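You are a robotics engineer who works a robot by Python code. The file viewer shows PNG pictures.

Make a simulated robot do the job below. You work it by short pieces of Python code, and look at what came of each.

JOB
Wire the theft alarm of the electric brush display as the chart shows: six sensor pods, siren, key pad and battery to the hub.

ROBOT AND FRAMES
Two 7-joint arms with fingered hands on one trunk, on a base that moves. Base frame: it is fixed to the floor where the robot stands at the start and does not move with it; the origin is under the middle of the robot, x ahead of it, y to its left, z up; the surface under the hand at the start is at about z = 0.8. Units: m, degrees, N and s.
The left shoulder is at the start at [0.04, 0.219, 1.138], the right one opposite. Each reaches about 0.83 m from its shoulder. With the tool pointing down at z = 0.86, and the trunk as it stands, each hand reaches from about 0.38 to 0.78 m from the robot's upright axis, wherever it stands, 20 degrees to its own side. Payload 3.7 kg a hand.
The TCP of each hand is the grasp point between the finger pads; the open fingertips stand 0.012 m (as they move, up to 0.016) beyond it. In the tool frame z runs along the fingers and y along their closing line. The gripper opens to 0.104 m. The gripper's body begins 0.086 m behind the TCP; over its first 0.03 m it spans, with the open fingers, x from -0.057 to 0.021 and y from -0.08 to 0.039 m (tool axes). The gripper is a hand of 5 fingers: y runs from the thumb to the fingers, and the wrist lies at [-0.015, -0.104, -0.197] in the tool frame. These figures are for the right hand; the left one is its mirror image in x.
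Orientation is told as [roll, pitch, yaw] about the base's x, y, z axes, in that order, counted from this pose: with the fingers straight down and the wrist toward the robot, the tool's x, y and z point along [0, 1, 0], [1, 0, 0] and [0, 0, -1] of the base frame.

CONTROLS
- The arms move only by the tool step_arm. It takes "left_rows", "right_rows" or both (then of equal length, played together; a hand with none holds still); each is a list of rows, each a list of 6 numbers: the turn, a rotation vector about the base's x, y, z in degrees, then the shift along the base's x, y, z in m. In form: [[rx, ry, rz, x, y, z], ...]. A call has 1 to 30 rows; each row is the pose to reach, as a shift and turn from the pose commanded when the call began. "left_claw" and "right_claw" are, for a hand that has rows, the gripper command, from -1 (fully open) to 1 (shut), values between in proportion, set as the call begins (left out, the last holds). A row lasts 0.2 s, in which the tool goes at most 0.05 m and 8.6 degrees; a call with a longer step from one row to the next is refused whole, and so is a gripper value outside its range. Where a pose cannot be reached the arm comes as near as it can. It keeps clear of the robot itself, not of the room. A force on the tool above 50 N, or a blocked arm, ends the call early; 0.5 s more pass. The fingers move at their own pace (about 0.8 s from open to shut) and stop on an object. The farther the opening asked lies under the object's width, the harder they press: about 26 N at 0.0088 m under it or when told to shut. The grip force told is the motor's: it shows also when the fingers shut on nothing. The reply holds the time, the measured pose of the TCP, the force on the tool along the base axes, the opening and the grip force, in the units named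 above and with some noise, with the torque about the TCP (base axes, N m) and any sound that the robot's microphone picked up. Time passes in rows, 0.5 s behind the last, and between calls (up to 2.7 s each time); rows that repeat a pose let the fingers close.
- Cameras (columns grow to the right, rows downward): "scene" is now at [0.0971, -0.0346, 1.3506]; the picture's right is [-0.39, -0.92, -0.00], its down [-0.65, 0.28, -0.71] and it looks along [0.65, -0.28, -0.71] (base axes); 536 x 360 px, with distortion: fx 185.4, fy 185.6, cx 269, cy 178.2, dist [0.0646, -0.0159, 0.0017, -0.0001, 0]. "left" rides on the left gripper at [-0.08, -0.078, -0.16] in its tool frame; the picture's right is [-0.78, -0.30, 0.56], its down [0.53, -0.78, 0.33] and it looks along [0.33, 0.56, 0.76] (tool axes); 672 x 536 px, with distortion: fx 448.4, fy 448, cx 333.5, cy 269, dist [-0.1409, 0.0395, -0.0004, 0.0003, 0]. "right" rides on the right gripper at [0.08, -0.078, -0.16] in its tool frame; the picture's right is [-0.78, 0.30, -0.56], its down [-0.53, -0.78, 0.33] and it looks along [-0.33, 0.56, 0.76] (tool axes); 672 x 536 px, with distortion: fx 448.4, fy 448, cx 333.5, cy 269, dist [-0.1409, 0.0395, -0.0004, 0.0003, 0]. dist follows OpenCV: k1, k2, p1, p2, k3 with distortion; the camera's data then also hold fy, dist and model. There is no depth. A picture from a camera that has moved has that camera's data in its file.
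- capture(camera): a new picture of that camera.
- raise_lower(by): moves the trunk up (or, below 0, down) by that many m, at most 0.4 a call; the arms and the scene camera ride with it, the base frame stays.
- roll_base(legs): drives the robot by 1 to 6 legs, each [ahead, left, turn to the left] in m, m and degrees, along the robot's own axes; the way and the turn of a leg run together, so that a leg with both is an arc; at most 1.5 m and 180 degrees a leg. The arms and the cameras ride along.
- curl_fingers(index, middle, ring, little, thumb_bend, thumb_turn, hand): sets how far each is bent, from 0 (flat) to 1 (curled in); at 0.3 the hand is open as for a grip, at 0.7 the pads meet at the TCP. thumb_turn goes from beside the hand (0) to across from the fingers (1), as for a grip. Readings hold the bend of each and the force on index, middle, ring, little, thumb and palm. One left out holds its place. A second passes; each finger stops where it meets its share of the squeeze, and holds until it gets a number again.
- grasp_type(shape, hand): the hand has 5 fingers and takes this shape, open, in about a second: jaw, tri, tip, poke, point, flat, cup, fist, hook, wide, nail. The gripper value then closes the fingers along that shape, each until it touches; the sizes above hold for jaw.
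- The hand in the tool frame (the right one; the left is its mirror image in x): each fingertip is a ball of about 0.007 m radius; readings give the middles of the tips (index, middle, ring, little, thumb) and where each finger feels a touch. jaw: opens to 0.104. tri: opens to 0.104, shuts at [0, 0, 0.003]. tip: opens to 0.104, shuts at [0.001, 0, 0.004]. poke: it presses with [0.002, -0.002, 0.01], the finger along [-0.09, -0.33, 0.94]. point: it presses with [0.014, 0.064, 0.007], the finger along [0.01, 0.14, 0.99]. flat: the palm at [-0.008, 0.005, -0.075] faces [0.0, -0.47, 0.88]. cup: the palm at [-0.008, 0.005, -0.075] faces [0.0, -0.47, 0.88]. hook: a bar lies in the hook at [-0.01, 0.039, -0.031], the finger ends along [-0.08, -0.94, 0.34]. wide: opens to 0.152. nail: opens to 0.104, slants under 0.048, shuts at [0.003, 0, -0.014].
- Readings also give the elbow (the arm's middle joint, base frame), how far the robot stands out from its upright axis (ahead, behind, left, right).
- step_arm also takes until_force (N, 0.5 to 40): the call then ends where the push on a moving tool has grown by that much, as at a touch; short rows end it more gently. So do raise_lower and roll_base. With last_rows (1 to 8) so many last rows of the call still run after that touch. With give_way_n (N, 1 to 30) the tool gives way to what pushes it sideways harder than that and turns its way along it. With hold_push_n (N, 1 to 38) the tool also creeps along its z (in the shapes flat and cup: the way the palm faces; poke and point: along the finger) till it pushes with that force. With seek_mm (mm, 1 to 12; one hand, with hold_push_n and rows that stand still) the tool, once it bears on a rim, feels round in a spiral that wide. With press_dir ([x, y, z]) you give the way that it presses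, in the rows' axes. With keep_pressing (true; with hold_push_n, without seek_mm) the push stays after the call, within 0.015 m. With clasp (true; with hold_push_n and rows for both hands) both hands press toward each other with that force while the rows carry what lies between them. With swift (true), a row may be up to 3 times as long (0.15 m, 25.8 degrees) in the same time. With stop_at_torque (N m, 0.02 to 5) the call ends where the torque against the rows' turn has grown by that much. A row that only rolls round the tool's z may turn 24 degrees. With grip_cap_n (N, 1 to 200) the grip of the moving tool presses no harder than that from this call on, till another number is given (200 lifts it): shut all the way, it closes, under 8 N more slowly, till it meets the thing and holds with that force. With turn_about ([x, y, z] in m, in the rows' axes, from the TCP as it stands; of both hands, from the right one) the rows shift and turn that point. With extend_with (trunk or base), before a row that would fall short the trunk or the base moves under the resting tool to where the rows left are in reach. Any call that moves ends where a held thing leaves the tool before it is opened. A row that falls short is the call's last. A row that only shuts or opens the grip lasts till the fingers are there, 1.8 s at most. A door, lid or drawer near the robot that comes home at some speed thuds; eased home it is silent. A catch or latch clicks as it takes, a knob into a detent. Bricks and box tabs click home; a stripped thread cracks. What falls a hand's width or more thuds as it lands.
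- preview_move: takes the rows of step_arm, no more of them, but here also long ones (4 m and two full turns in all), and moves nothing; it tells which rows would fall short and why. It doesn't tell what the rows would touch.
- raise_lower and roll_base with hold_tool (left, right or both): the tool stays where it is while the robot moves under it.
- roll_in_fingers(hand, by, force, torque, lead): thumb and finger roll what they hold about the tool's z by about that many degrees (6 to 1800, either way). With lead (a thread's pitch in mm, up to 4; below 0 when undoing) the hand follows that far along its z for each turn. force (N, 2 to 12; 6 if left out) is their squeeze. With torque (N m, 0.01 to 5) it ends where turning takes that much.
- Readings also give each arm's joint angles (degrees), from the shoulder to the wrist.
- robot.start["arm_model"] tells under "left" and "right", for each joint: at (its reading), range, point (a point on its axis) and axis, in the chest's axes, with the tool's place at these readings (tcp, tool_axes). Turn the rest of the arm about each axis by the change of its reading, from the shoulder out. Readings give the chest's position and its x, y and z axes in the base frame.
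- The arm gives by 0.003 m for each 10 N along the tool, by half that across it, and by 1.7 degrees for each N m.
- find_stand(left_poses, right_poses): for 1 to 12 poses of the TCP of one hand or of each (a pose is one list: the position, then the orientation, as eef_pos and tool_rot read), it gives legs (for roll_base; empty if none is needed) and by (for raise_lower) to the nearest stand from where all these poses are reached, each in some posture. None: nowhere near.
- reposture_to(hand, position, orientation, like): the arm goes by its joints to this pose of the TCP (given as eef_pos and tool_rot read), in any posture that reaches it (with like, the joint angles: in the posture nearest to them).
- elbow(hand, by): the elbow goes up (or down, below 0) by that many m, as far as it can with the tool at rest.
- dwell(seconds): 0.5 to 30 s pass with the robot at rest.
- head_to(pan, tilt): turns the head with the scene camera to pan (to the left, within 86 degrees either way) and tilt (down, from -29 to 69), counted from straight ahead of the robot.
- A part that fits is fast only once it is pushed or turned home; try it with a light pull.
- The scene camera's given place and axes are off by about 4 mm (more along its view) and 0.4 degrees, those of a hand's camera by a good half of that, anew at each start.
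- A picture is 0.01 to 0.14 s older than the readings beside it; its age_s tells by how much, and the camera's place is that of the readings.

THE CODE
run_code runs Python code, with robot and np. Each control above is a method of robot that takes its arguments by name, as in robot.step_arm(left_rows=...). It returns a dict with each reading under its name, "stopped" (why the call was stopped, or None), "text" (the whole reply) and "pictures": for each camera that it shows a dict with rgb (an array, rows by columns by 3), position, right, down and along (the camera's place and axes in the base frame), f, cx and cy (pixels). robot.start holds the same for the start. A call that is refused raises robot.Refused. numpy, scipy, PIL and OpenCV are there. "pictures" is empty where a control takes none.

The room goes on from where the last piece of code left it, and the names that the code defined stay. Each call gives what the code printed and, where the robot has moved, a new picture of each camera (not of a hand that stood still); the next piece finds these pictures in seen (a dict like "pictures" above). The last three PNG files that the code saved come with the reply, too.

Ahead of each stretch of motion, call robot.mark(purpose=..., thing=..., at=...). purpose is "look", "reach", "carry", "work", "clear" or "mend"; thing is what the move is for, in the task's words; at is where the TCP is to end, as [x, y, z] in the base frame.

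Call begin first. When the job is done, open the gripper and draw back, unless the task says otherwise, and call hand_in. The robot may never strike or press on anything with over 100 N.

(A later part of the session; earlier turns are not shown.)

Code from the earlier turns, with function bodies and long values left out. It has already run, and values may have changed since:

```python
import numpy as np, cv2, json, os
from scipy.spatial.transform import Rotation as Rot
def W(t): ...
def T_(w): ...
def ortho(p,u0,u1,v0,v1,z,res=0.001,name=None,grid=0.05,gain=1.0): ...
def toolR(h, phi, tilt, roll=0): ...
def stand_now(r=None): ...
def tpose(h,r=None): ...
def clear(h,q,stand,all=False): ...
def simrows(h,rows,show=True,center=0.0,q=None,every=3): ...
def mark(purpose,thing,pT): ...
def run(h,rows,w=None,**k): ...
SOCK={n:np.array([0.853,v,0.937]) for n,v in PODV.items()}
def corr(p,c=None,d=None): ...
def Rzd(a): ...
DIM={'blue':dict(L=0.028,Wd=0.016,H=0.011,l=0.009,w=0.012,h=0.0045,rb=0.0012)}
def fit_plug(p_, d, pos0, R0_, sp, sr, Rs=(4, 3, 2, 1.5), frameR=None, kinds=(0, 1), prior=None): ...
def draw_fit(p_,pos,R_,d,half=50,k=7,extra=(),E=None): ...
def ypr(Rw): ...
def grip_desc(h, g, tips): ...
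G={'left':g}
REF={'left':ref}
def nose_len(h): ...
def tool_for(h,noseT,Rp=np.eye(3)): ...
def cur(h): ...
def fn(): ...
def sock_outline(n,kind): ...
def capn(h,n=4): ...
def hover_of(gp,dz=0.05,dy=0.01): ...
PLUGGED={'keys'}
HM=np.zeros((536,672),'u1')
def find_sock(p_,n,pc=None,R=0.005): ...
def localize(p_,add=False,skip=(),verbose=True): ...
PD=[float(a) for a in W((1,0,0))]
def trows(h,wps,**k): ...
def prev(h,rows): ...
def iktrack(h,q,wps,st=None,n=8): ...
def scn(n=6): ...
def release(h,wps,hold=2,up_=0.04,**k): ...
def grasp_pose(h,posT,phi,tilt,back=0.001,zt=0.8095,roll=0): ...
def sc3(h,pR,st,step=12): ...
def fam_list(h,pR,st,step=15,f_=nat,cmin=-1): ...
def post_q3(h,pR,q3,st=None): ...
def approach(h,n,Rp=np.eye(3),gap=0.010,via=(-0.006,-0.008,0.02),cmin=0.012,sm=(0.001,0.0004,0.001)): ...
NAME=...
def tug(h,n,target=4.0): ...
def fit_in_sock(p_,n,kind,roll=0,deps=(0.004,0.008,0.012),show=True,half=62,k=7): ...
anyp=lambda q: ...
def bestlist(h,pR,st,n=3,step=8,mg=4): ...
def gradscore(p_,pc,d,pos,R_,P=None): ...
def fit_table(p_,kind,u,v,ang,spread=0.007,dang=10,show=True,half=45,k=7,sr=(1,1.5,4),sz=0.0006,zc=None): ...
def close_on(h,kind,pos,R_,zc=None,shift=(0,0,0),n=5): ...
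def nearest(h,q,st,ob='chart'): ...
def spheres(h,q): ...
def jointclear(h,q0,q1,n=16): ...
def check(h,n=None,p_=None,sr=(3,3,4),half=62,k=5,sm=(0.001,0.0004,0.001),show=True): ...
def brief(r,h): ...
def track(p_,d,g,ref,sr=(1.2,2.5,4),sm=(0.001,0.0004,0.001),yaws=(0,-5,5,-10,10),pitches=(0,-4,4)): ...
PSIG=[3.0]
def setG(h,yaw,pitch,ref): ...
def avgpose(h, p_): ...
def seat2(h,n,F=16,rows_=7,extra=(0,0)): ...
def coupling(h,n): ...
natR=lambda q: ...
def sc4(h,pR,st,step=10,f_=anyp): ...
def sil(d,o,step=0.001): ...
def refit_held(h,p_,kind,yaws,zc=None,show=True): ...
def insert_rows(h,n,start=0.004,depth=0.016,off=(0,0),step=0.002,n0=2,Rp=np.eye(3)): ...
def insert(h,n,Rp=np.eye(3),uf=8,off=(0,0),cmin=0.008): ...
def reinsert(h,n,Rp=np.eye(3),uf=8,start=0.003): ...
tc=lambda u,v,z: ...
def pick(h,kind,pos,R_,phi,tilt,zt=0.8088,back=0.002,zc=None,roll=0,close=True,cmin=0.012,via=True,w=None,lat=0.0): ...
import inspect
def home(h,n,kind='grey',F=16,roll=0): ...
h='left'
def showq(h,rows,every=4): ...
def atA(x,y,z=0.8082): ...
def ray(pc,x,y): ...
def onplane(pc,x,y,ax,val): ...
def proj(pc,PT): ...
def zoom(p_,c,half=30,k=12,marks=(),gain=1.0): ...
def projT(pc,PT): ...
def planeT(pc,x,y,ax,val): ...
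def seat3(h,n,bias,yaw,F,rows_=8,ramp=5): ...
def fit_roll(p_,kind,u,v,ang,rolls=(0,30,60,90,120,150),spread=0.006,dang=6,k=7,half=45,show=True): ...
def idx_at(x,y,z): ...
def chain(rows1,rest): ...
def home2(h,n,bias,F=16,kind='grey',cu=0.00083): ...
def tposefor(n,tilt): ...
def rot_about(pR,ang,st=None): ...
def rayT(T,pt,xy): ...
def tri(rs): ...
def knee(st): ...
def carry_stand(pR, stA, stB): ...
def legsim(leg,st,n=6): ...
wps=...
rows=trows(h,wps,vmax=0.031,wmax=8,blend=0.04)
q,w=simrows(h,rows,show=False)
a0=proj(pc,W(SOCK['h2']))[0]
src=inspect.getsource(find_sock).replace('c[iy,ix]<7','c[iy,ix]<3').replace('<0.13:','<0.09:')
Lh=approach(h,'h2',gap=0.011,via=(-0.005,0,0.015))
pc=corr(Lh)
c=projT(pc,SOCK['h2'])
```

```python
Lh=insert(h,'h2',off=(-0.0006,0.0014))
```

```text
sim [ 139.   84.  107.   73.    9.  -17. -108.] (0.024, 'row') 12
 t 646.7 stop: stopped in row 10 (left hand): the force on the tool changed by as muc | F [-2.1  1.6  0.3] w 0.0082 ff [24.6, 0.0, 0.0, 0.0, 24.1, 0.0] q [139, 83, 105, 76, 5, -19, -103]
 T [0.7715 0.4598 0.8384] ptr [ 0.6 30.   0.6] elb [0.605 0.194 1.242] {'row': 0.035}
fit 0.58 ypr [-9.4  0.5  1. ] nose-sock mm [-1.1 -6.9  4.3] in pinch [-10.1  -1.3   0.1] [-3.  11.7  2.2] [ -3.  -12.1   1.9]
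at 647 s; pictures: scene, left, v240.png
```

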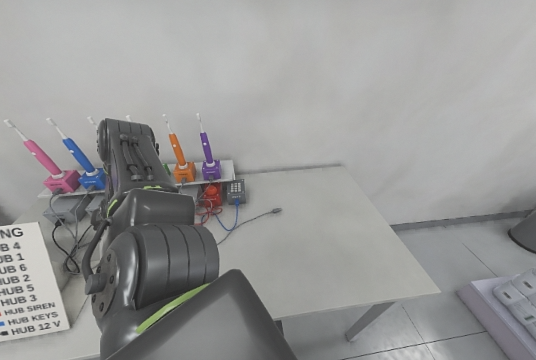

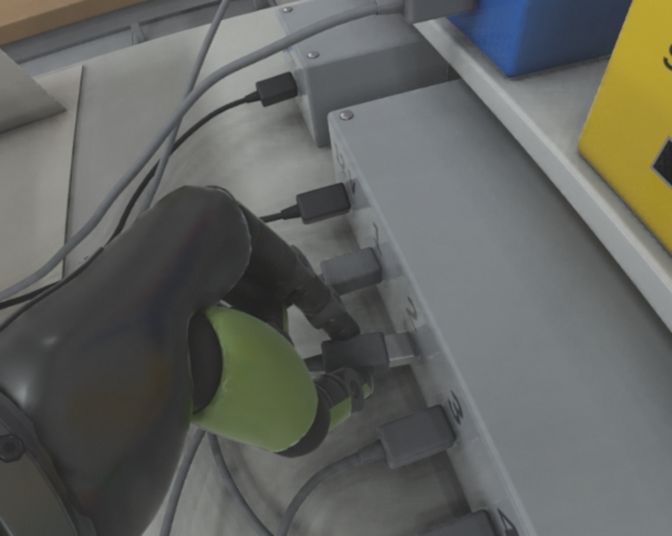

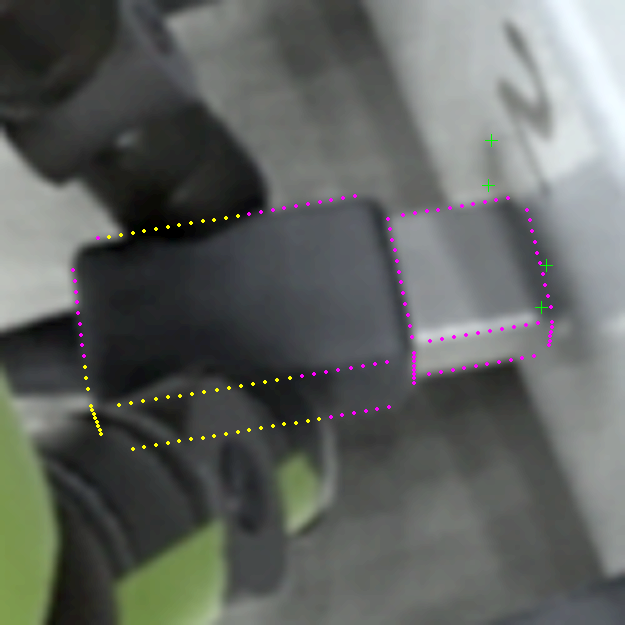

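```python
mark('mend','re-aim the grey plug at HUB 2',tool_for(h,SOCK['h2']-[0.006,0,0])[0])
rows=[[0,0,0,*map(float,W(d))] for d in ((-0.004,0.0,-0.0),(-0.008,0.002,-0.0015),(-0.009,0.003,-0.002),(-0.009,0.003,-0.002))]
run(h,rows)
Lh=localize(capn(h));check(h,'h2',Lh,show=False)
```

```text
t 648.2 stop:  | F [-0.1 -0.2 -0.6] w 0.0083 ff [24.2, 0.0, 0.0, 0.0, 24.2, 0.0] q [140, 83, 103, 77, 1, -21, -99]
 T [0.7629 0.4629 0.8364] ptr [ 0.1 30.5  0.2] elb [0.606 0.197 1.241] {'row': 0.044}
loc [-0.6 -0.6 -0.4] [-0.02  0.03  0.  ] {'h2': 0.1}
fit 0.7 ypr [-3.1  2.9 -0.3] nose-sock mm [-6.6 -3.   4.8] in pinch [-3.2  0.6 -0.7] [-3.1 12.2  1.6] [ -2.8 -11.3   3.6]
at 648 s; pictures: scene, left
```

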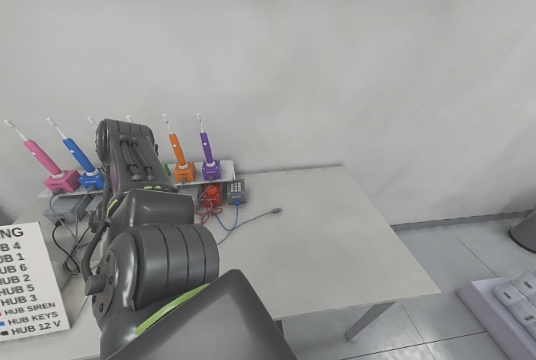

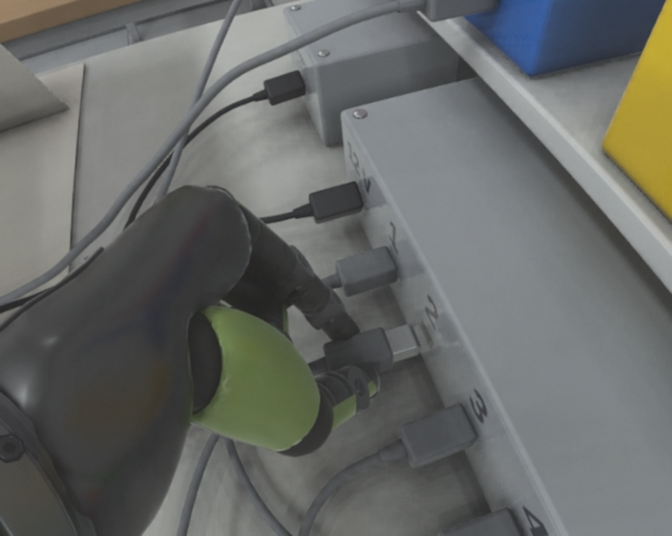

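```python
Lh=localize(capn(h));check(h,'h2',Lh);print(T_(Lh['tool'][0]),T_(cur(h)[0]))
pc=corr(Lh);c=projT(pc,SOCK['h2']);zoom(Lh,c-[10,0],36,10,[proj(pc,X)[0] for X in sock_outline('h2','grey')])
for n in ('h1','h3'):fit_in_sock(Lh,n,'grey',0,deps=(0.012,),show=False)
```

```text
loc [-0.6 -0.6 -0.4] [-0.02  0.03  0.  ] {'h2': 0.1}
fit 0.7 ypr [-3.2  3.4 -0.3] nose-sock mm [-6.6 -3.   4.9] in pinch [-3.3  1.1 -0.7] [-3.1 12.1  1.8] [ -2.8 -11.3   3.7]
[0.7636 0.4615 0.8363] [0.7642 0.4622 0.8367]
insock 0.67 ypr [ 1.9 -1.6 -1.3] nose-sock [11.9 -0.7 -0. ] gap mm 0.1
insock 0.49 ypr [ 1.6  0.3 -0.2] nose-sock [11.7 -1.   1.8] gap mm 0.3
at 648 s; pictures: v241.png, v242.png
```

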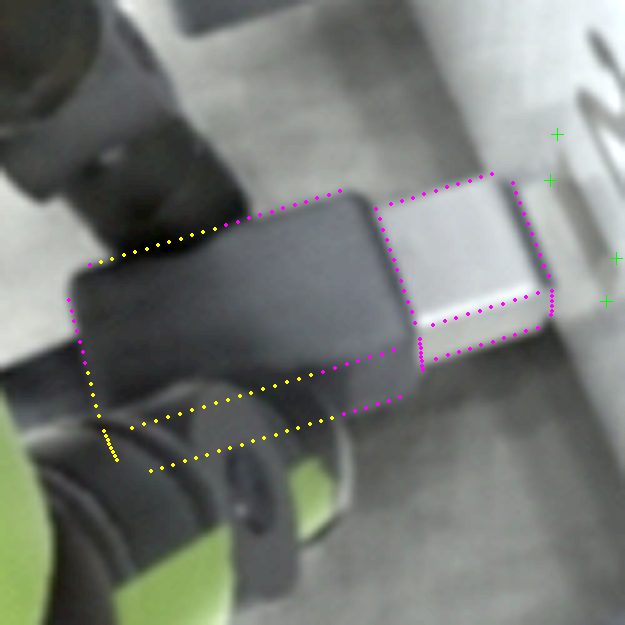

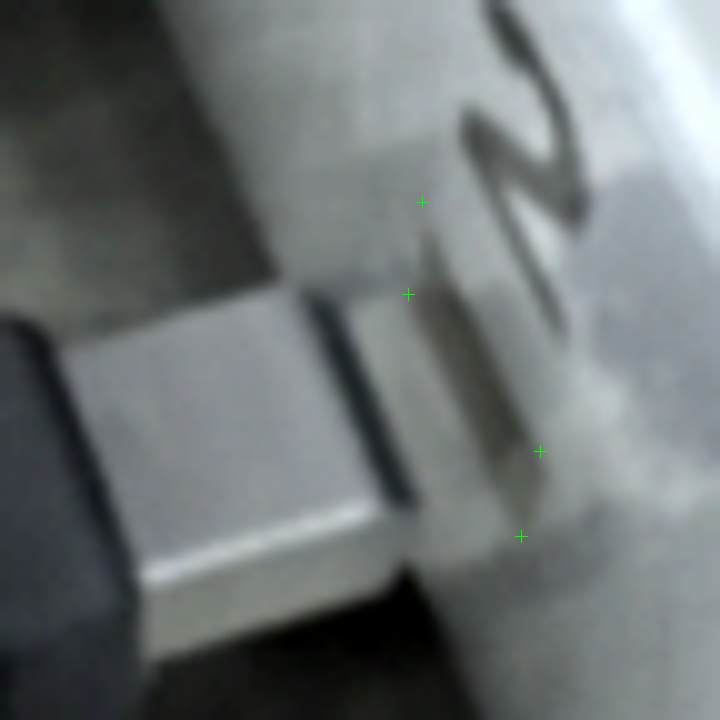

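```python
Rp=Rzd(-1.5)@Rot.from_euler('y',-1.8,degrees=True).as_matrix()
rows=insert_rows(h,'h2',start=0.0045,off=(-0.0012,0.0021),Rp=Rp)[:2];rows+=[rows[-1]]*2;print(T_(np.array(rows[-1][3:])),np.round(rows[-1][:3],1))
run(h,rows)
Lh=localize(capn(h));check(h,'h2',Lh)
for n in ('h1','h3'):fit_in_sock(Lh,n,'grey',0,deps=(0.012,),show=False)
```

```text
[ 0.0021  0.0009 -0.0019] [0.8 1.5 1.7]
 t 649.1 stop:  | F [ 0.9 -0.1 -0.4] w 0.0083 ff [24.3, 0.1, 0.0, 0.0, 24.1, 0.0] q [138, 83, 107, 75, 10, -18, -108]
 T [0.7661 0.4627 0.8352] ptr [ 2.1 28.5  0.9] elb [0.609 0.193 1.24 ] {'row': 0.04}
loc [-1.1 -1.8 -0.8] [-0.05  0.04  0.  ] {'h2': 0.2}
fit 0.7 ypr [-1.6  3.   0.3] nose-sock mm [-4.3 -2.7  2.4] in pinch [-3.5  2.3 -0.6] [-3.3 12.2  1.7] [ -2.8 -11.3   3.6]
insock 0.66 ypr [ 2.  -1.5 -1.6] nose-sock [12.1 -1.8 -0.8] gap mm -0.1
insock 0.43 ypr [ 2.1 -4.3 -0.4] nose-sock [11.9 -2.  -1.3] gap mm 0.1
at 649 s; pictures: scene, v243.png
```

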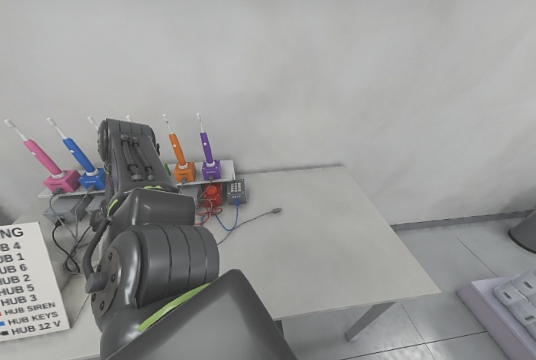

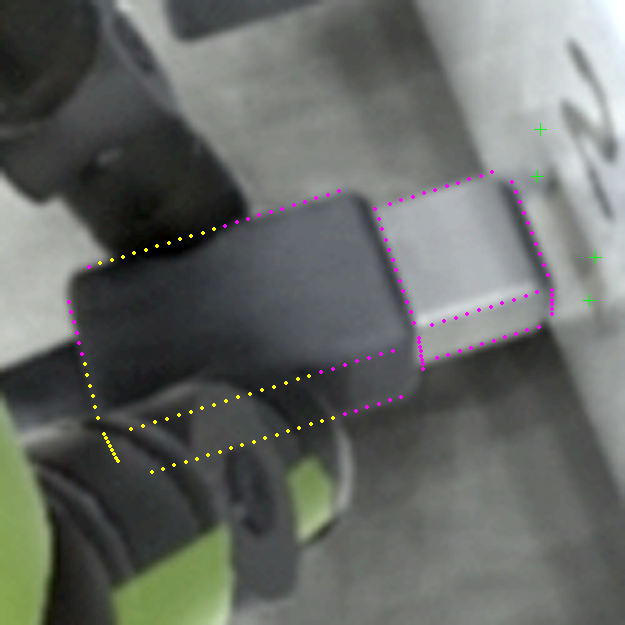

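```python
Lh=localize(capn(h),skip=('h2',));nose,R_=check(h,'h2',Lh,show=False)
for n in ('h1','h3'):fit_in_sock(Lh,n,'grey',0,deps=(0.012,),show=False)
pc=corr(Lh);c=projT(pc,SOCK['h2']);zoom(Lh,c-[10,0],36,10,[proj(pc,X)[0] for X in sock_outline('h2','grey')])
```

```text
no sockets seen
fit 0.72 ypr [-1.8  3.4  0.4] nose-sock mm [-3.2 -0.8  3.6] in pinch [-3.7  2.8 -0.7] [-3.3 12.2  1.6] [ -2.8 -11.2   3.6]
insock 0.75 ypr [ 2.2 -1.7 -1.5] nose-sock [13.2  0.2  0.1] gap mm -1.2
insock 0.44 ypr [ 2.  -4.7 -0.3] nose-sock [13.1  0.1 -1. ] gap mm -1.1
at 649 s; pictures: v244.png
```

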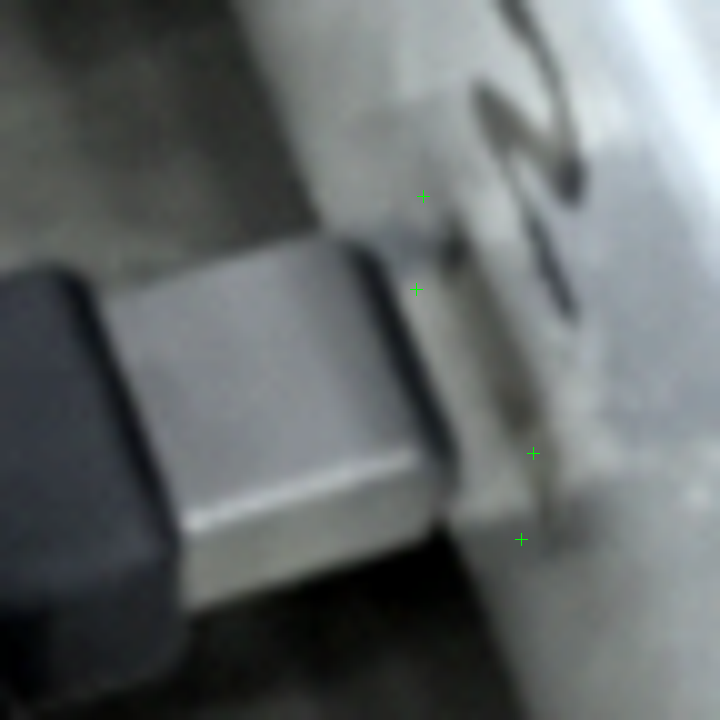

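```python
Lh=insert(h,'h2',Rp=Rzd(-1.6)@Rot.from_euler('y',-2.2,degrees=True).as_matrix(),off=(-0.0008,0.0022))
```

```text
sim [ 133.   83.  113.   71.   20.  -13. -119.] (0.021, 'row') 12
 t 651.5 stop: stopped in row 10 (left hand): the force on the tool changed by as muc | F [-2.5 -0.7  0.8] w 0.0083 ff [24.2, 0.1, 0.0, 0.1, 25.7, 0.1] q [136, 83, 109, 73, 13, -14, -111]
 T [0.7692 0.4631 0.8341] ptr [ 2.  27.   0.4] elb [0.608 0.195 1.24 ] {'row': 0.033}
fit 0.65 ypr [-3.1  1.9  0.3] nose-sock mm [0.6 0.2 1.3] in pinch [-5.3  2.9 -0.1] [-2.8 12.   2.1] [ -2.2 -11.5   2.5]
at 652 s; pictures: scene, left, v245.png
```

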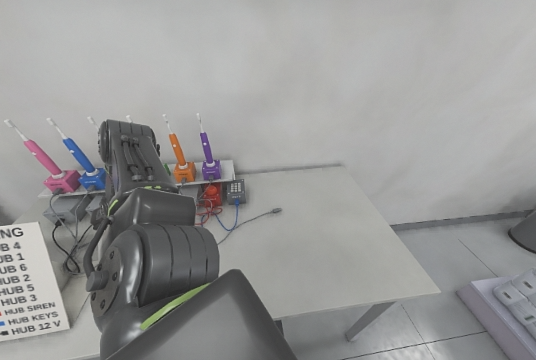

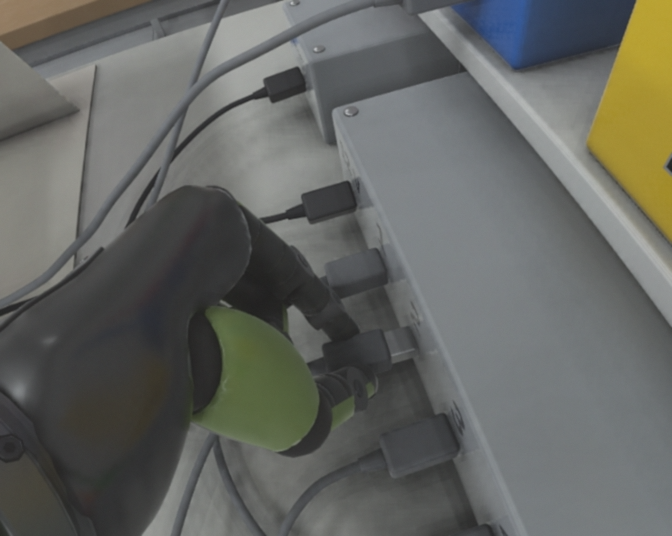

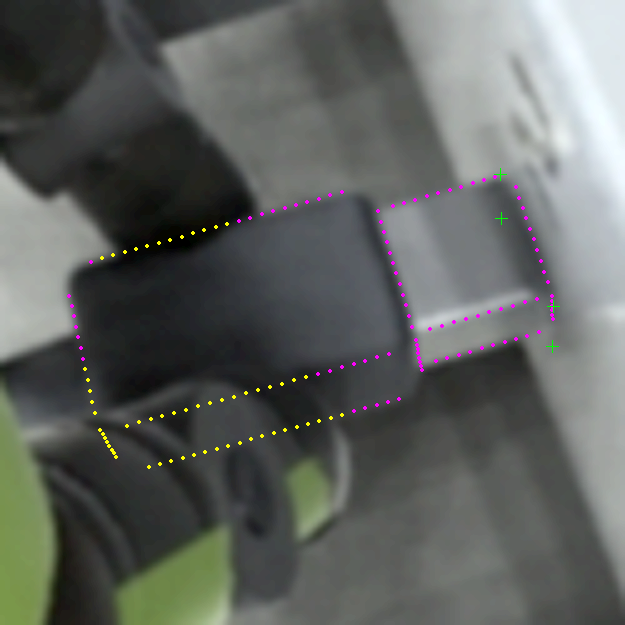

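```python
mark('work','push the plug into '+NAME['h2'],tool_for(h,SOCK['h2']+[0.012,0,0])[0])
r=run(h,[[0.]*6]*3,hold_push_n=9,seek_mm=3,press_dir=PD);print(r['text'][:300])
Lh=capn(h);check(h,'h2',Lh,sm=(0.002,0.0005,0.001))
```

```text
t 655.4 stop: stopped in row 3 (left hand): it sank and bears again, or is held from | F [-5.1 -1.   2.3] w 0.0084 ff [24.8, 0.1, 0.0, 0.0, 25.4, 0.0] q [133, 83, 112, 72, 19, -13, -117]
   > the left tool went since the first touch: [0.006, -0.0033, 0.0013]
 T [0.7772 0.4621 0.8359] ptr [ 2.4 27.2  0.9] elb [0.608 0.188 1.238] {'row': 0.025}
time_s: 655.4
left_eef_pos: [0.8728, 0.2361, 0.8359]
left_tool_rot: [-27.2, -0.9, 76.8]
left_force: [-5.2, 0.4, 2.3]
left_mean force: [-5.18, 0.51, 1.28]
left_moment: [-0.01, -0.05, -0.02]
left_gripper_width: 0.0084
left_grip_force: 26.1
left_shape: tip
left_bend: [0.66, 1.0, 1.0, 1.0, 0.64, 1.0]
le
fit 0.52 ypr [-1.6  4.   1.1] nose-sock mm [6.8 0.4 2.6] in pinch [-4.   4.8  0.2] [-2.8 11.6  2.9] [ -2.4 -11.5   3.9]
at 655 s; pictures: scene, left, v246.png
```

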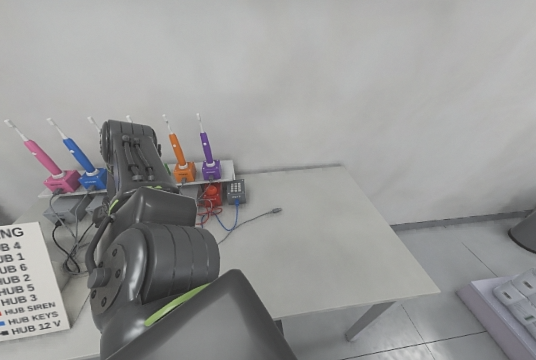

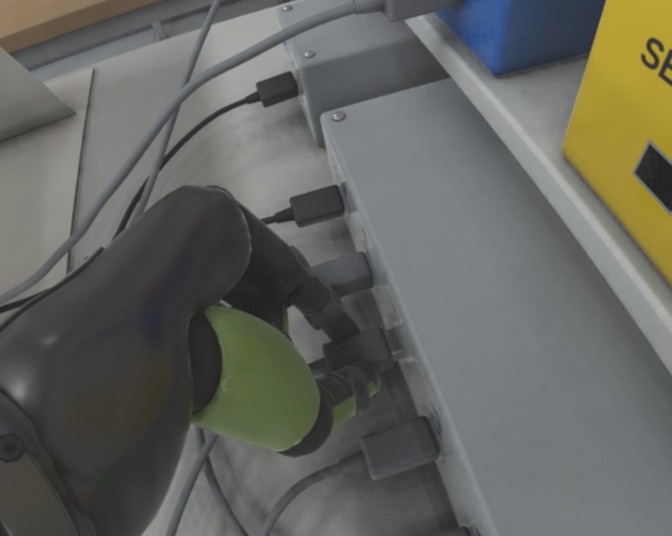

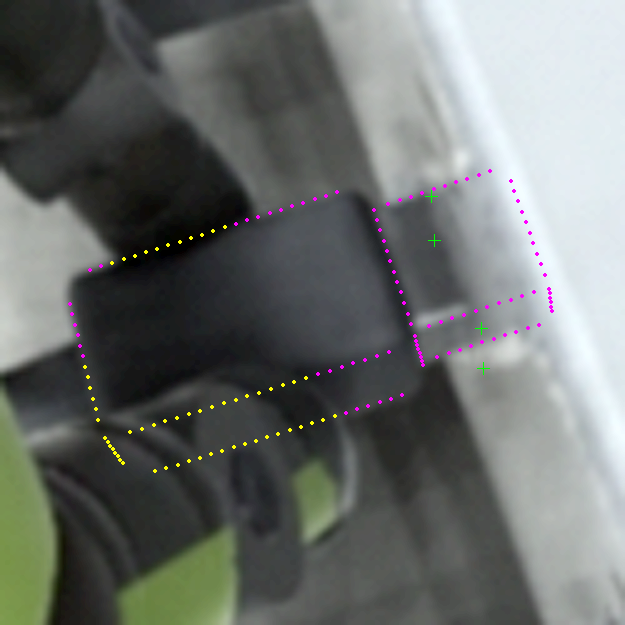

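```python
Lh=home2(h,'h2',(0,-0.007,-0.0005),cu=0.00095)
S=scn(10);ortho(S,0.55,0.85,-0.25,0.08,0.805,0.0004,fn(),grid=0.02)
```

```text
t 657.3 stop:  | F [-15.1   4.2   3.9] w 0.0088 ff [27.8, 0.0, 0.1, 0.0, 22.8, 0.0] q [127, 83, 118, 70, 28, -12, -126]
   > heard: snap
 T [0.7837 0.46   0.8352] ptr [ 2.9 26.8  1.1] elb [0.609 0.189 1.235] {'row': 0.021}
meanF [-12.5208   4.7582   2.26  ] M [0.0069 0.0123 0.05  ]
 t 658.8 stop:  | F [ 6.5  1.4 -2.3] w 0.0081 ff [23.1, 0.1, 0.1, 0.1, 22.4, 0.1] q [134, 82, 112, 72, 17, -14, -114]
 T [0.7801 0.4608 0.8359] ptr [ 2.2 27.5  0.8] elb [0.609 0.191 1.242] {'row': 0.024}
tug [-0.0172  0.0069  0.0015] [ 5.8  1.2 -2.1]
loc [ 0.4 -1.  -0.2] [-0.01  0.   -0.02] {'yellow': 0.0}
insock 0.5 ypr [ 3.8 -3.4 -1.6] nose-sock [11.2  0.  -0.4] gap mm 0.8
at 659 s; pictures: scene, v247.png, v248.png
```

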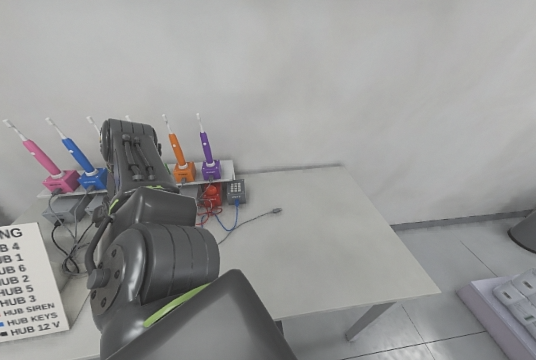

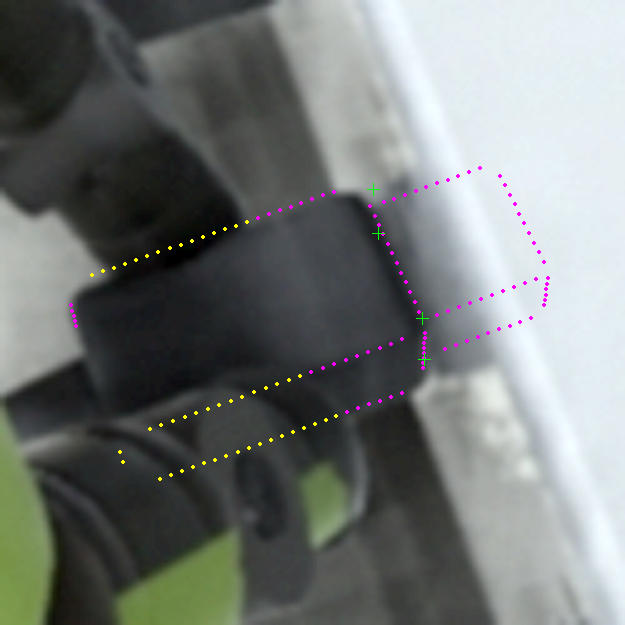

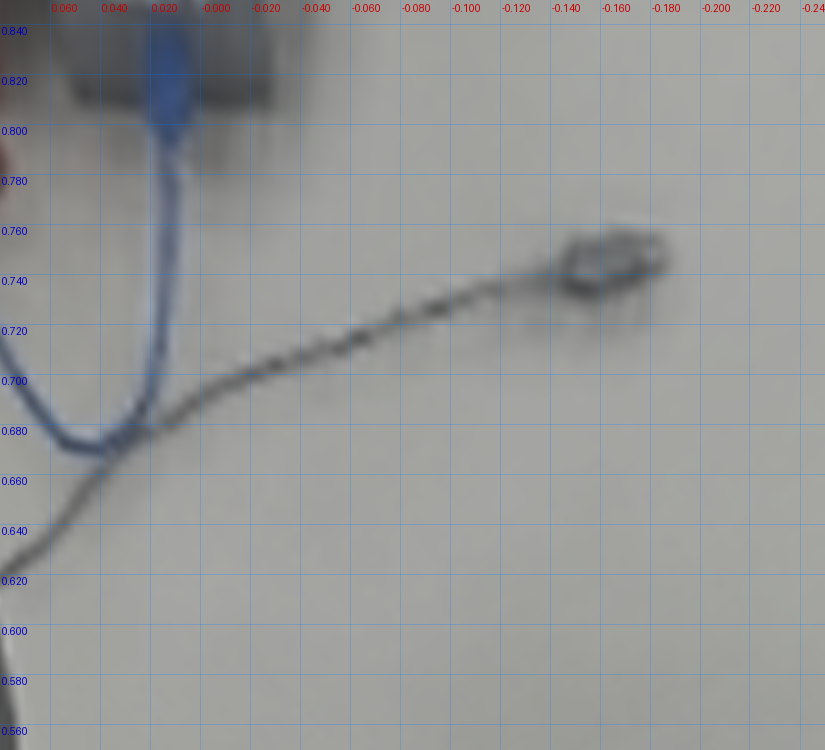

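```python
PLUGGED.add('h2')
gp=grasp_pose(h,(0.737,-0.161),-75,34.5);hv=hover_of(gp,dz=0.045,dy=0.014);print(hv[0].round(3))
wps=[(np.array([0.745,0.435,0.945]),toolR(h,2,25)),(np.array([0.72,0.30,0.99]),toolR(h,2,24)),(np.array([0.73,0.09,0.985]),toolR(h,-8,24)),(np.array([0.735,-0.07,0.925]),toolR(h,-45,28)),hv]
rows=release(h,wps,vmax=0.04,wmax=8,blend=0.04,up_=0.045);print(len(rows))
q=showq(h,rows,every=4)
q2,w=iktrack(h,q,[gp]);print(q2.round(),w)
```

```text
[ 0.716 -0.137  0.849]
sim [ 94.   2. 145. 116.  -2. -60. -83.] (0.025, 'row') 25
25
0 [0.78  0.461 0.836] [ 133.   82.  112.   73.   17.  -14. -115.] 0.0 elb [0.61 0.19 1.24] {'row': 0.025}
4 [0.758 0.449 0.908] [149.  70.  92.  88.  -4. -15. -94.] 0.0 elb [0.61 0.16 1.31] {}
8 [0.725 0.326 0.981] [140.  44. 101. 116.   2. -15. -93.] 0.0 elb [0.6  0.05 1.39] {}
12 [0.726 0.175 0.987] [126.  21. 120. 127.  14. -12. -89.] 0.0 elb [ 0.56 -0.09  1.39] {}
16 [0.732 0.028 0.962] [119.   4. 135. 128.  19. -16. -86.] 0.0 elb [ 0.5  -0.17  1.37] {}
20 [ 0.73  -0.087  0.906] [109.   2. 145. 124.   8. -39. -86.] 0.0 elb [ 0.5  -0.2   1.32] {}
24 [ 0.716 -0.137  0.85 ] [ 94.   2. 145. 116.  -2. -60. -83.] 0.0 elb [ 0.5  -0.21  1.23] {}
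(0.025, 'row') every row is in reach
[ 87.   1. 145. 106.   1. -55. -81.] (0.033, 'table')
at 659 s; pictures: scene
```

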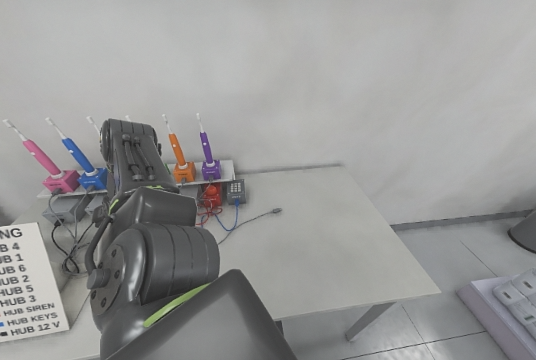

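```python
mark('reach','other plug of the grey lead in HUB 6',gp[0])
run(h,rows,w=0.024)
Lh=localize(capn(h))
pos,R_=fit_roll(Lh,'grey',0.737,-0.161,-75,rolls=(0,90),spread=0.007,dang=6,k=6)
```

```text
t 667.1 stop:  | F [-0.1 -0.8  1.2] w 0.0231 ff [0.0, 0.0, 0.1, 0.1, 0.0, 0.1] q [95, 5, 147, 117, -2, -61, -87]
 T [ 0.7127 -0.1372  0.8501] ptr [-74.7  34.    0. ] elb [ 0.51  -0.206  1.245] {}
no sockets seen
0 [ 0.7359 -0.162   0.8069] [-77.5  -0.6   0.4] 3.92 0.63
90 [ 0.7325 -0.1621  0.8068] [-75.2  -5.3  88.9] 3.08 0.46
at 667 s; pictures: scene, left, v249.png
```

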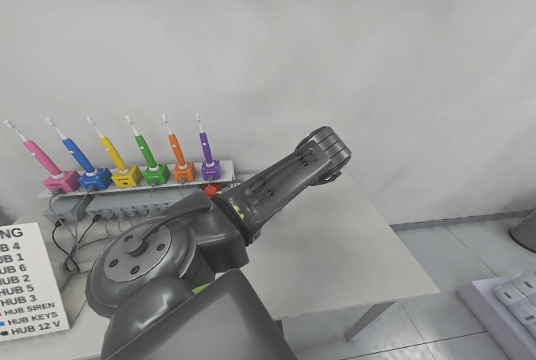

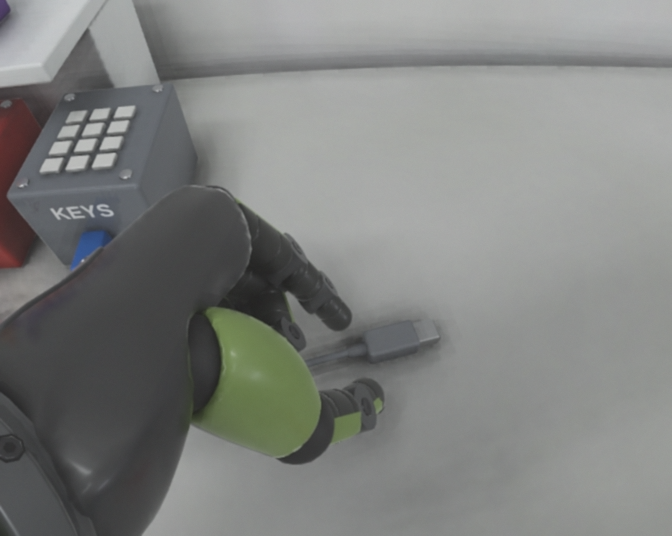

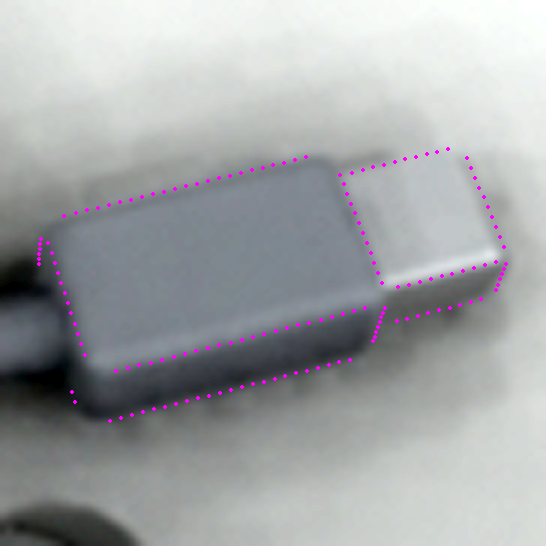

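```python
pos,R_=fit_table(Lh,'grey',0.7362,-0.162,-77.5,0.002,2.5,show=False)
pos,R_=pick(h,'grey',pos,R_,-77.3,35.5,back=0.0015,w=0.028,zt=0.8086);print(REF[h])
```

```text
plug [ 0.7363 -0.1623  0.8063] [-77.9   0.5   0.2] 3.93 0.64
sim [ 87.   3. 145. 105.  -1. -58. -82.] (0.033, 'table')
 t 669.9 stop:  | F [0.1 1.2 2. ] w 0.0269 ff [0.1, 0.0, 0.1, 0.1, 2.1, 0.0] q [88, 6, 147, 105, -2, -59, -85]
 T [ 0.7371 -0.1564  0.8124] ptr [-77.5  35.7   0.2] elb [ 0.517 -0.198  1.204] {'table': 0.034}
plug [ 0.7371 -0.164   0.8062] [-78.8   0.   -0.3] 2.99 0.46
tips in plug [[-2.7, 21.3, 4.8], [-2.6, -21.4, 5.3]]
 t 671.4 stop:  | F [-0.8 -0.1  0.2] w 0.0094 ff [11.1, 0.0, 0.0, 0.0, 11.4, 0.1] q [88, 6, 147, 105, -2, -58, -85]
 T [ 0.7369 -0.1567  0.8121] ptr [-77.5  35.7   0.2] elb [ 0.517 -0.198  1.204] {'table': 0.034}
held [ 0.7352 -0.1636  0.8066] [-76.3  -0.6  -0.1] 0.43 ref [-1.3 -0.1  4.8] [ 1.1 -8.3 -0.1]
[-0.0013 -0.0001  0.0048]
at 671 s; pictures: scene, left, v250.png
```

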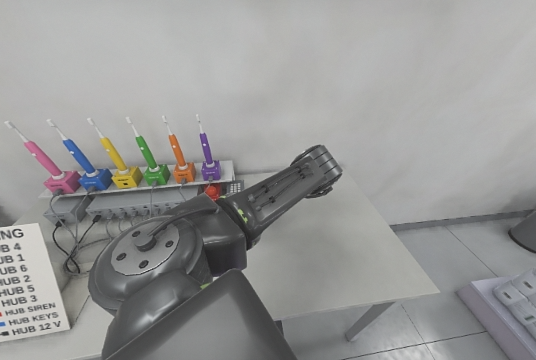

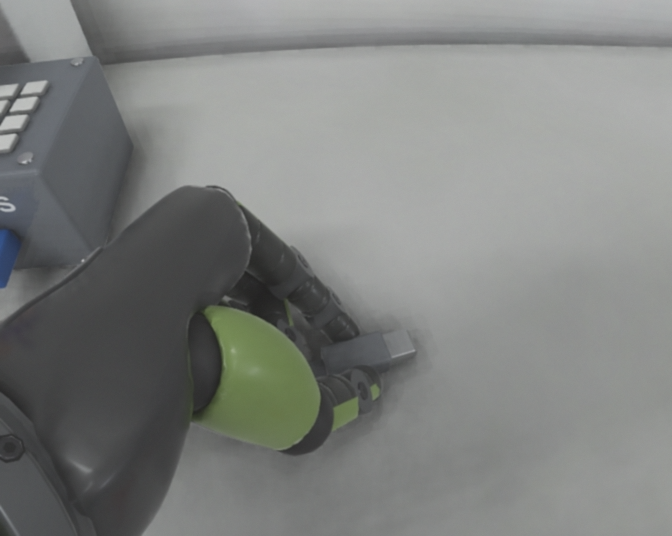

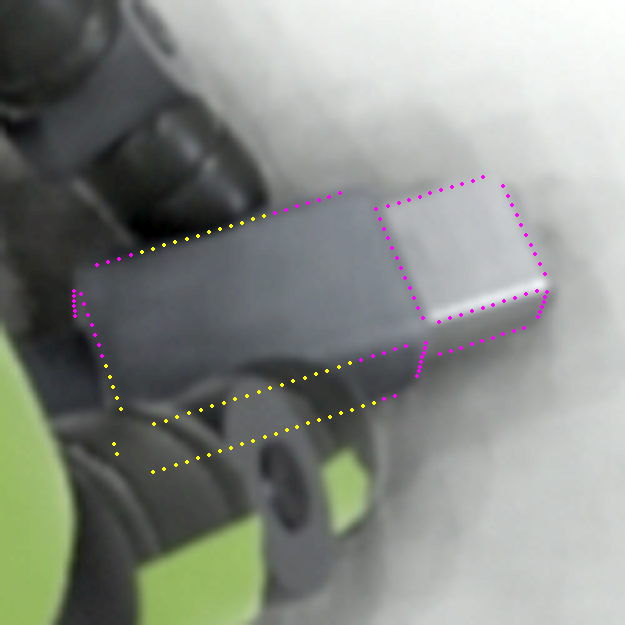

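```python
REF[h]=np.array([-0.0017,0,0.0035])
p0,R0=tpose(h)
end=(np.array([0.80,0.4324,0.95]),toolR(h,0,34))
wps=[(p0+[0.002,0.016,0.05],Rzd(6)@R0),(np.array([0.728,-0.02,0.935]),toolR(h,-35,30)),(np.array([0.712,0.14,0.98]),toolR(h,3,28)),(np.array([0.72,0.33,0.99]),toolR(h,5,30)),(np.array([0.765,0.425,0.968]),toolR(h,1,33)),end]
rows=trows(h,wps,vmax=0.031,wmax=8,blend=0.035);print(len(rows))
q=showq(h,rows,every=6)
q2,w=iktrack(h,q,[tposefor('yellow',31)]);print(q2.round(),clear(h,q2,stand_now(),True))
if simrows(h,rows,show=False)[1][0]>0.025 and 'every row' in prev(h,rows):
    mark('carry','grey lead from HUB 6 to the yellow pod',end[0])
    run(h,rows)
```

```text
25
0 [ 0.737 -0.154  0.819] [ 87.   4. 145. 106.  -1. -59. -82.] 0.0 elb [ 0.51 -0.21  1.2 ] {'table': 0.04}
6 [ 0.73  -0.028  0.927] [108.   1. 140. 128.   9. -35. -75.] 0.0 elb [ 0.5  -0.2   1.32] {}
12 [0.714 0.144 0.977] [117.  13. 125. 129.  14. -11. -71.] 0.0 elb [ 0.54 -0.15  1.36] {}
18 [0.722 0.324 0.987] [133.  43. 103. 119.  -4. -22. -77.] 0.0 elb [0.61 0.02 1.38] {}
24 [0.801 0.435 0.949] [144.  66.  94.  88. -16. -18. -77.] 0.0 elb [0.62 0.14 1.32] {}
(0.04, 'table') every row is in reach
[141.  68.  99.  77. -15.  -7. -78.] {'pod_yellow': 0.023, 'br_yellow': 0.041, 'br_green': 0.025}
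 t 677.6 stop:  | F [-0.5  0.1  0.3] w 0.0114 ff [10.9, 0.0, 0.0, 0.1, 11.0, 0.0] q [145, 65, 93, 88, -15, -18, -78]
 T [0.7975 0.4339 0.9483] ptr [-0.1 33.8  0.3] elb [0.611 0.144 1.323] {}
at 678 s; pictures: scene, left
```

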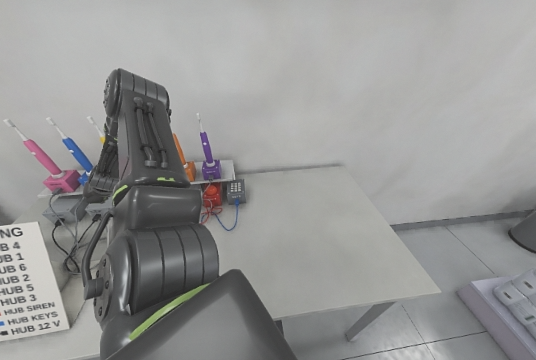

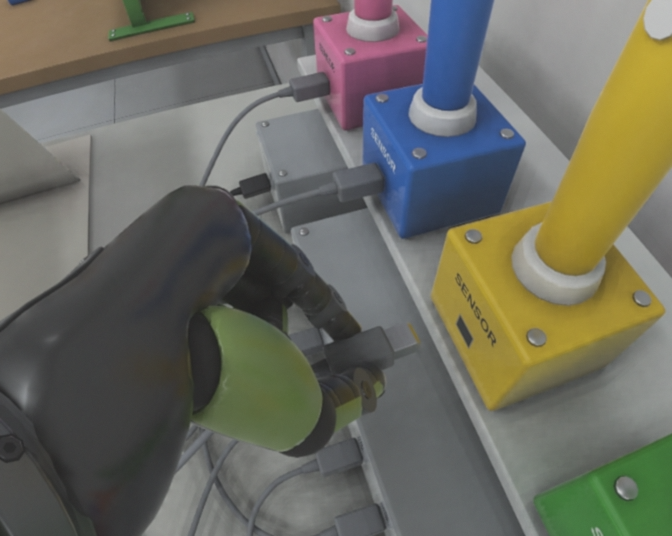

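```python
Lh=localize(capn(h));check(h,'yellow',Lh,show=False);check(h,'yellow',Lh)
```

```text
loc [ 0.5 -0.4  0.1] [-0.02 -0.02 -0.01] {'yellow': 0.1}
fit 0.54 ypr [ 5.2 -4.9 -0.4] nose-sock mm [-25.8   2.7   5.1] in pinch [  5.4 -10.7   0. ] [-1.4 12.5  3. ] [ -3.9 -13.1   5. ]
fit 0.55 ypr [ 6.  -6.4 -0.2] nose-sock mm [-25.9   2.9   4.5] in pinch [  6.1 -12.2   0.3] [-1.3 12.6  2.8] [ -4.2 -12.9   4.8]
at 678 s; pictures: v251.png
```

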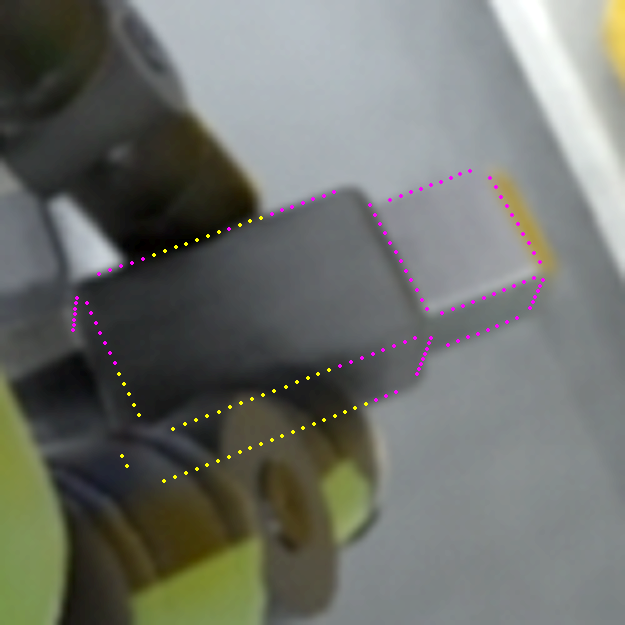

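```python
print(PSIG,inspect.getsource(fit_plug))
for pi in (-1,-4,-7):
    setG(h,3.5,pi,(-0.002,0,0.003));REF[h]=np.array([-0.002,0,0.003])
    g,pos,R_,i=track(Lh,DIM['grey'],G[h],REF[h],yaws=(0,-3,3),pitches=(0,));gd=grip_desc(h,g,Lh['tips'])
    print(pi,round(i['score'],2),ypr(R_).round(1),((T_(pos+R_[:,0]*nose_len(h))-SOCK['yellow'])*1000).round(1),gd['index'],gd['thumb'])
    if pi!=-7:draw_fit(Lh,pos,R_,DIM['grey'],62,6).save(fn())
```

```text
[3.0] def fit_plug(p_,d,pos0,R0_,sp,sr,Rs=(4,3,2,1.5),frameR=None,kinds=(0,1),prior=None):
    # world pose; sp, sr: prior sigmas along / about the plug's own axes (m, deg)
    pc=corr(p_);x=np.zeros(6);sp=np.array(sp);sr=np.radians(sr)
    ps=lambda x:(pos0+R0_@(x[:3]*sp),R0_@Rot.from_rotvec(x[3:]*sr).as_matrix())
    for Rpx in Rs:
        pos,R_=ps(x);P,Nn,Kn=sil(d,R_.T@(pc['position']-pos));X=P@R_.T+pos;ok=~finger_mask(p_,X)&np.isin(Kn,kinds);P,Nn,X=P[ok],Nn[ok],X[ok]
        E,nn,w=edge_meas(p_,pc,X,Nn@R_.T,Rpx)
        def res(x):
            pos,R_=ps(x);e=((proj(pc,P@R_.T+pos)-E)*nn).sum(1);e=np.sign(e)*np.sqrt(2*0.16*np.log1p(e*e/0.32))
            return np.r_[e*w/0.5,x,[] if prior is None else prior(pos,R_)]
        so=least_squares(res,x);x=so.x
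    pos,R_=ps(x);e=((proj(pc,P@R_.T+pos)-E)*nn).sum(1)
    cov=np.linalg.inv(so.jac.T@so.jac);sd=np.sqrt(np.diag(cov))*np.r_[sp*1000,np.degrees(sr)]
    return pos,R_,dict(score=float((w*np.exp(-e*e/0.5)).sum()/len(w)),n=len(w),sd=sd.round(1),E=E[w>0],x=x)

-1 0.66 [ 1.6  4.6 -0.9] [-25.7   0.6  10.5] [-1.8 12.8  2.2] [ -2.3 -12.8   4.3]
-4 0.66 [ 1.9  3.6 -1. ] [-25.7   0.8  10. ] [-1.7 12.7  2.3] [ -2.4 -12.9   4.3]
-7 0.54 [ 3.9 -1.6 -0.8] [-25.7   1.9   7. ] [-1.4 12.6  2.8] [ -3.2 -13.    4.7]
at 678 s; pictures: v252.png, v253.png
```

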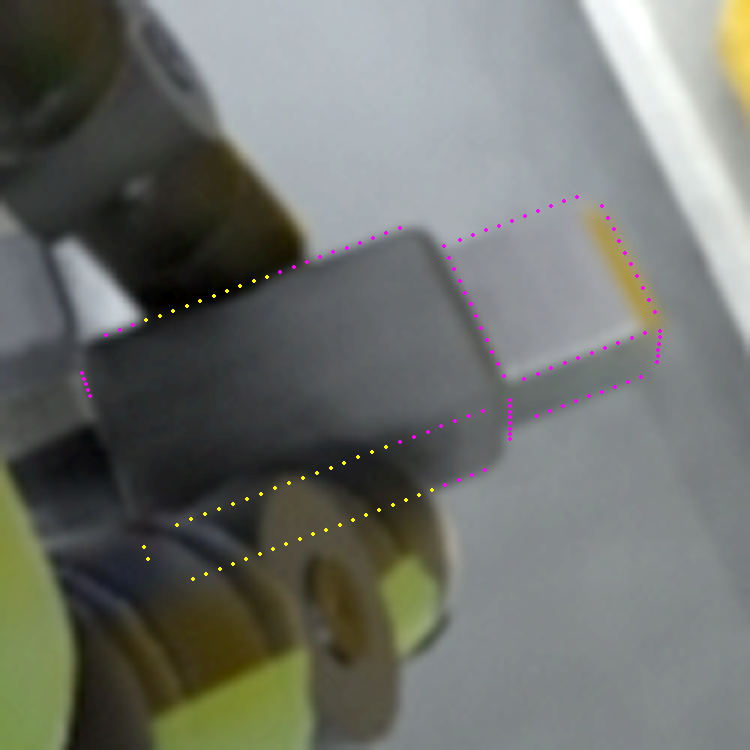

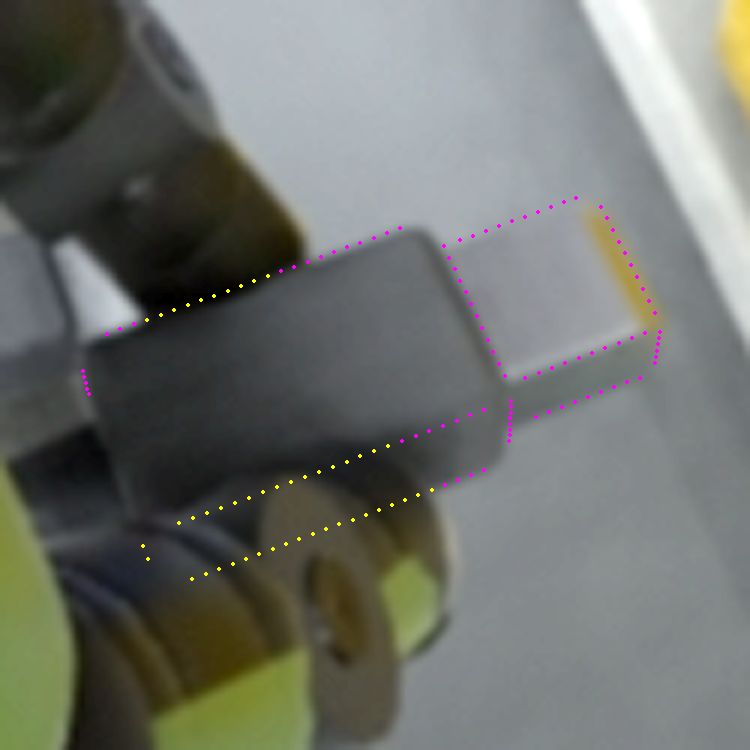

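```python
h='left'
setG(h,1.8,-2.5,(-0.002,0,0.003))
d=DIM['grey']
res=[]
for pit in (-2.5,0,2,4,6):
    setG(h,1.8,pit,(-0.002,0,0.003))
    g,pos,R_,i=track(Lh,d,G[h],REF[h],yaws=(0,-3,3),pitches=(0,))
    nose=T_(pos+R_[:,0]*nose_len(h))
    print(pit,round(i['score'],2),ypr(R_).round(1),((nose-SOCK['yellow'])*1000).round(1),grip_desc(h,g,Lh['tips'])['ypr'])
    res.append((i['score'],g,pos,R_))
s,g,pos,R_=max(res,key=lambda a:a[0]);G[h]=g
draw_fit(Lh,pos+0,R_,d,100,4,extra=sock_outline('yellow','grey')).save(fn())
```

```text
-2.5 0.66 [ 1.7  4.  -0.9] [-25.7   0.7  10.2] [ 1.8 -1.8 -0.8]
0 0.66 [ 1.3  5.1 -0.9] [-25.7   0.5  10.7] [ 1.4 -0.7 -0.9]
2 0.64 [ 0.9  5.9 -0.9] [-25.8   0.3  11.1] [ 1.   0.1 -0.9]
4 0.63 [ 0.6  7.1 -0.9] [-25.8   0.2  11.6] [ 0.7  1.3 -0.9]
6 0.6 [ 0.2  8.5 -0.8] [-25.8   0.1  12. ] [ 0.3  2.6 -0.9]
at 678 s; pictures: v254.png
```

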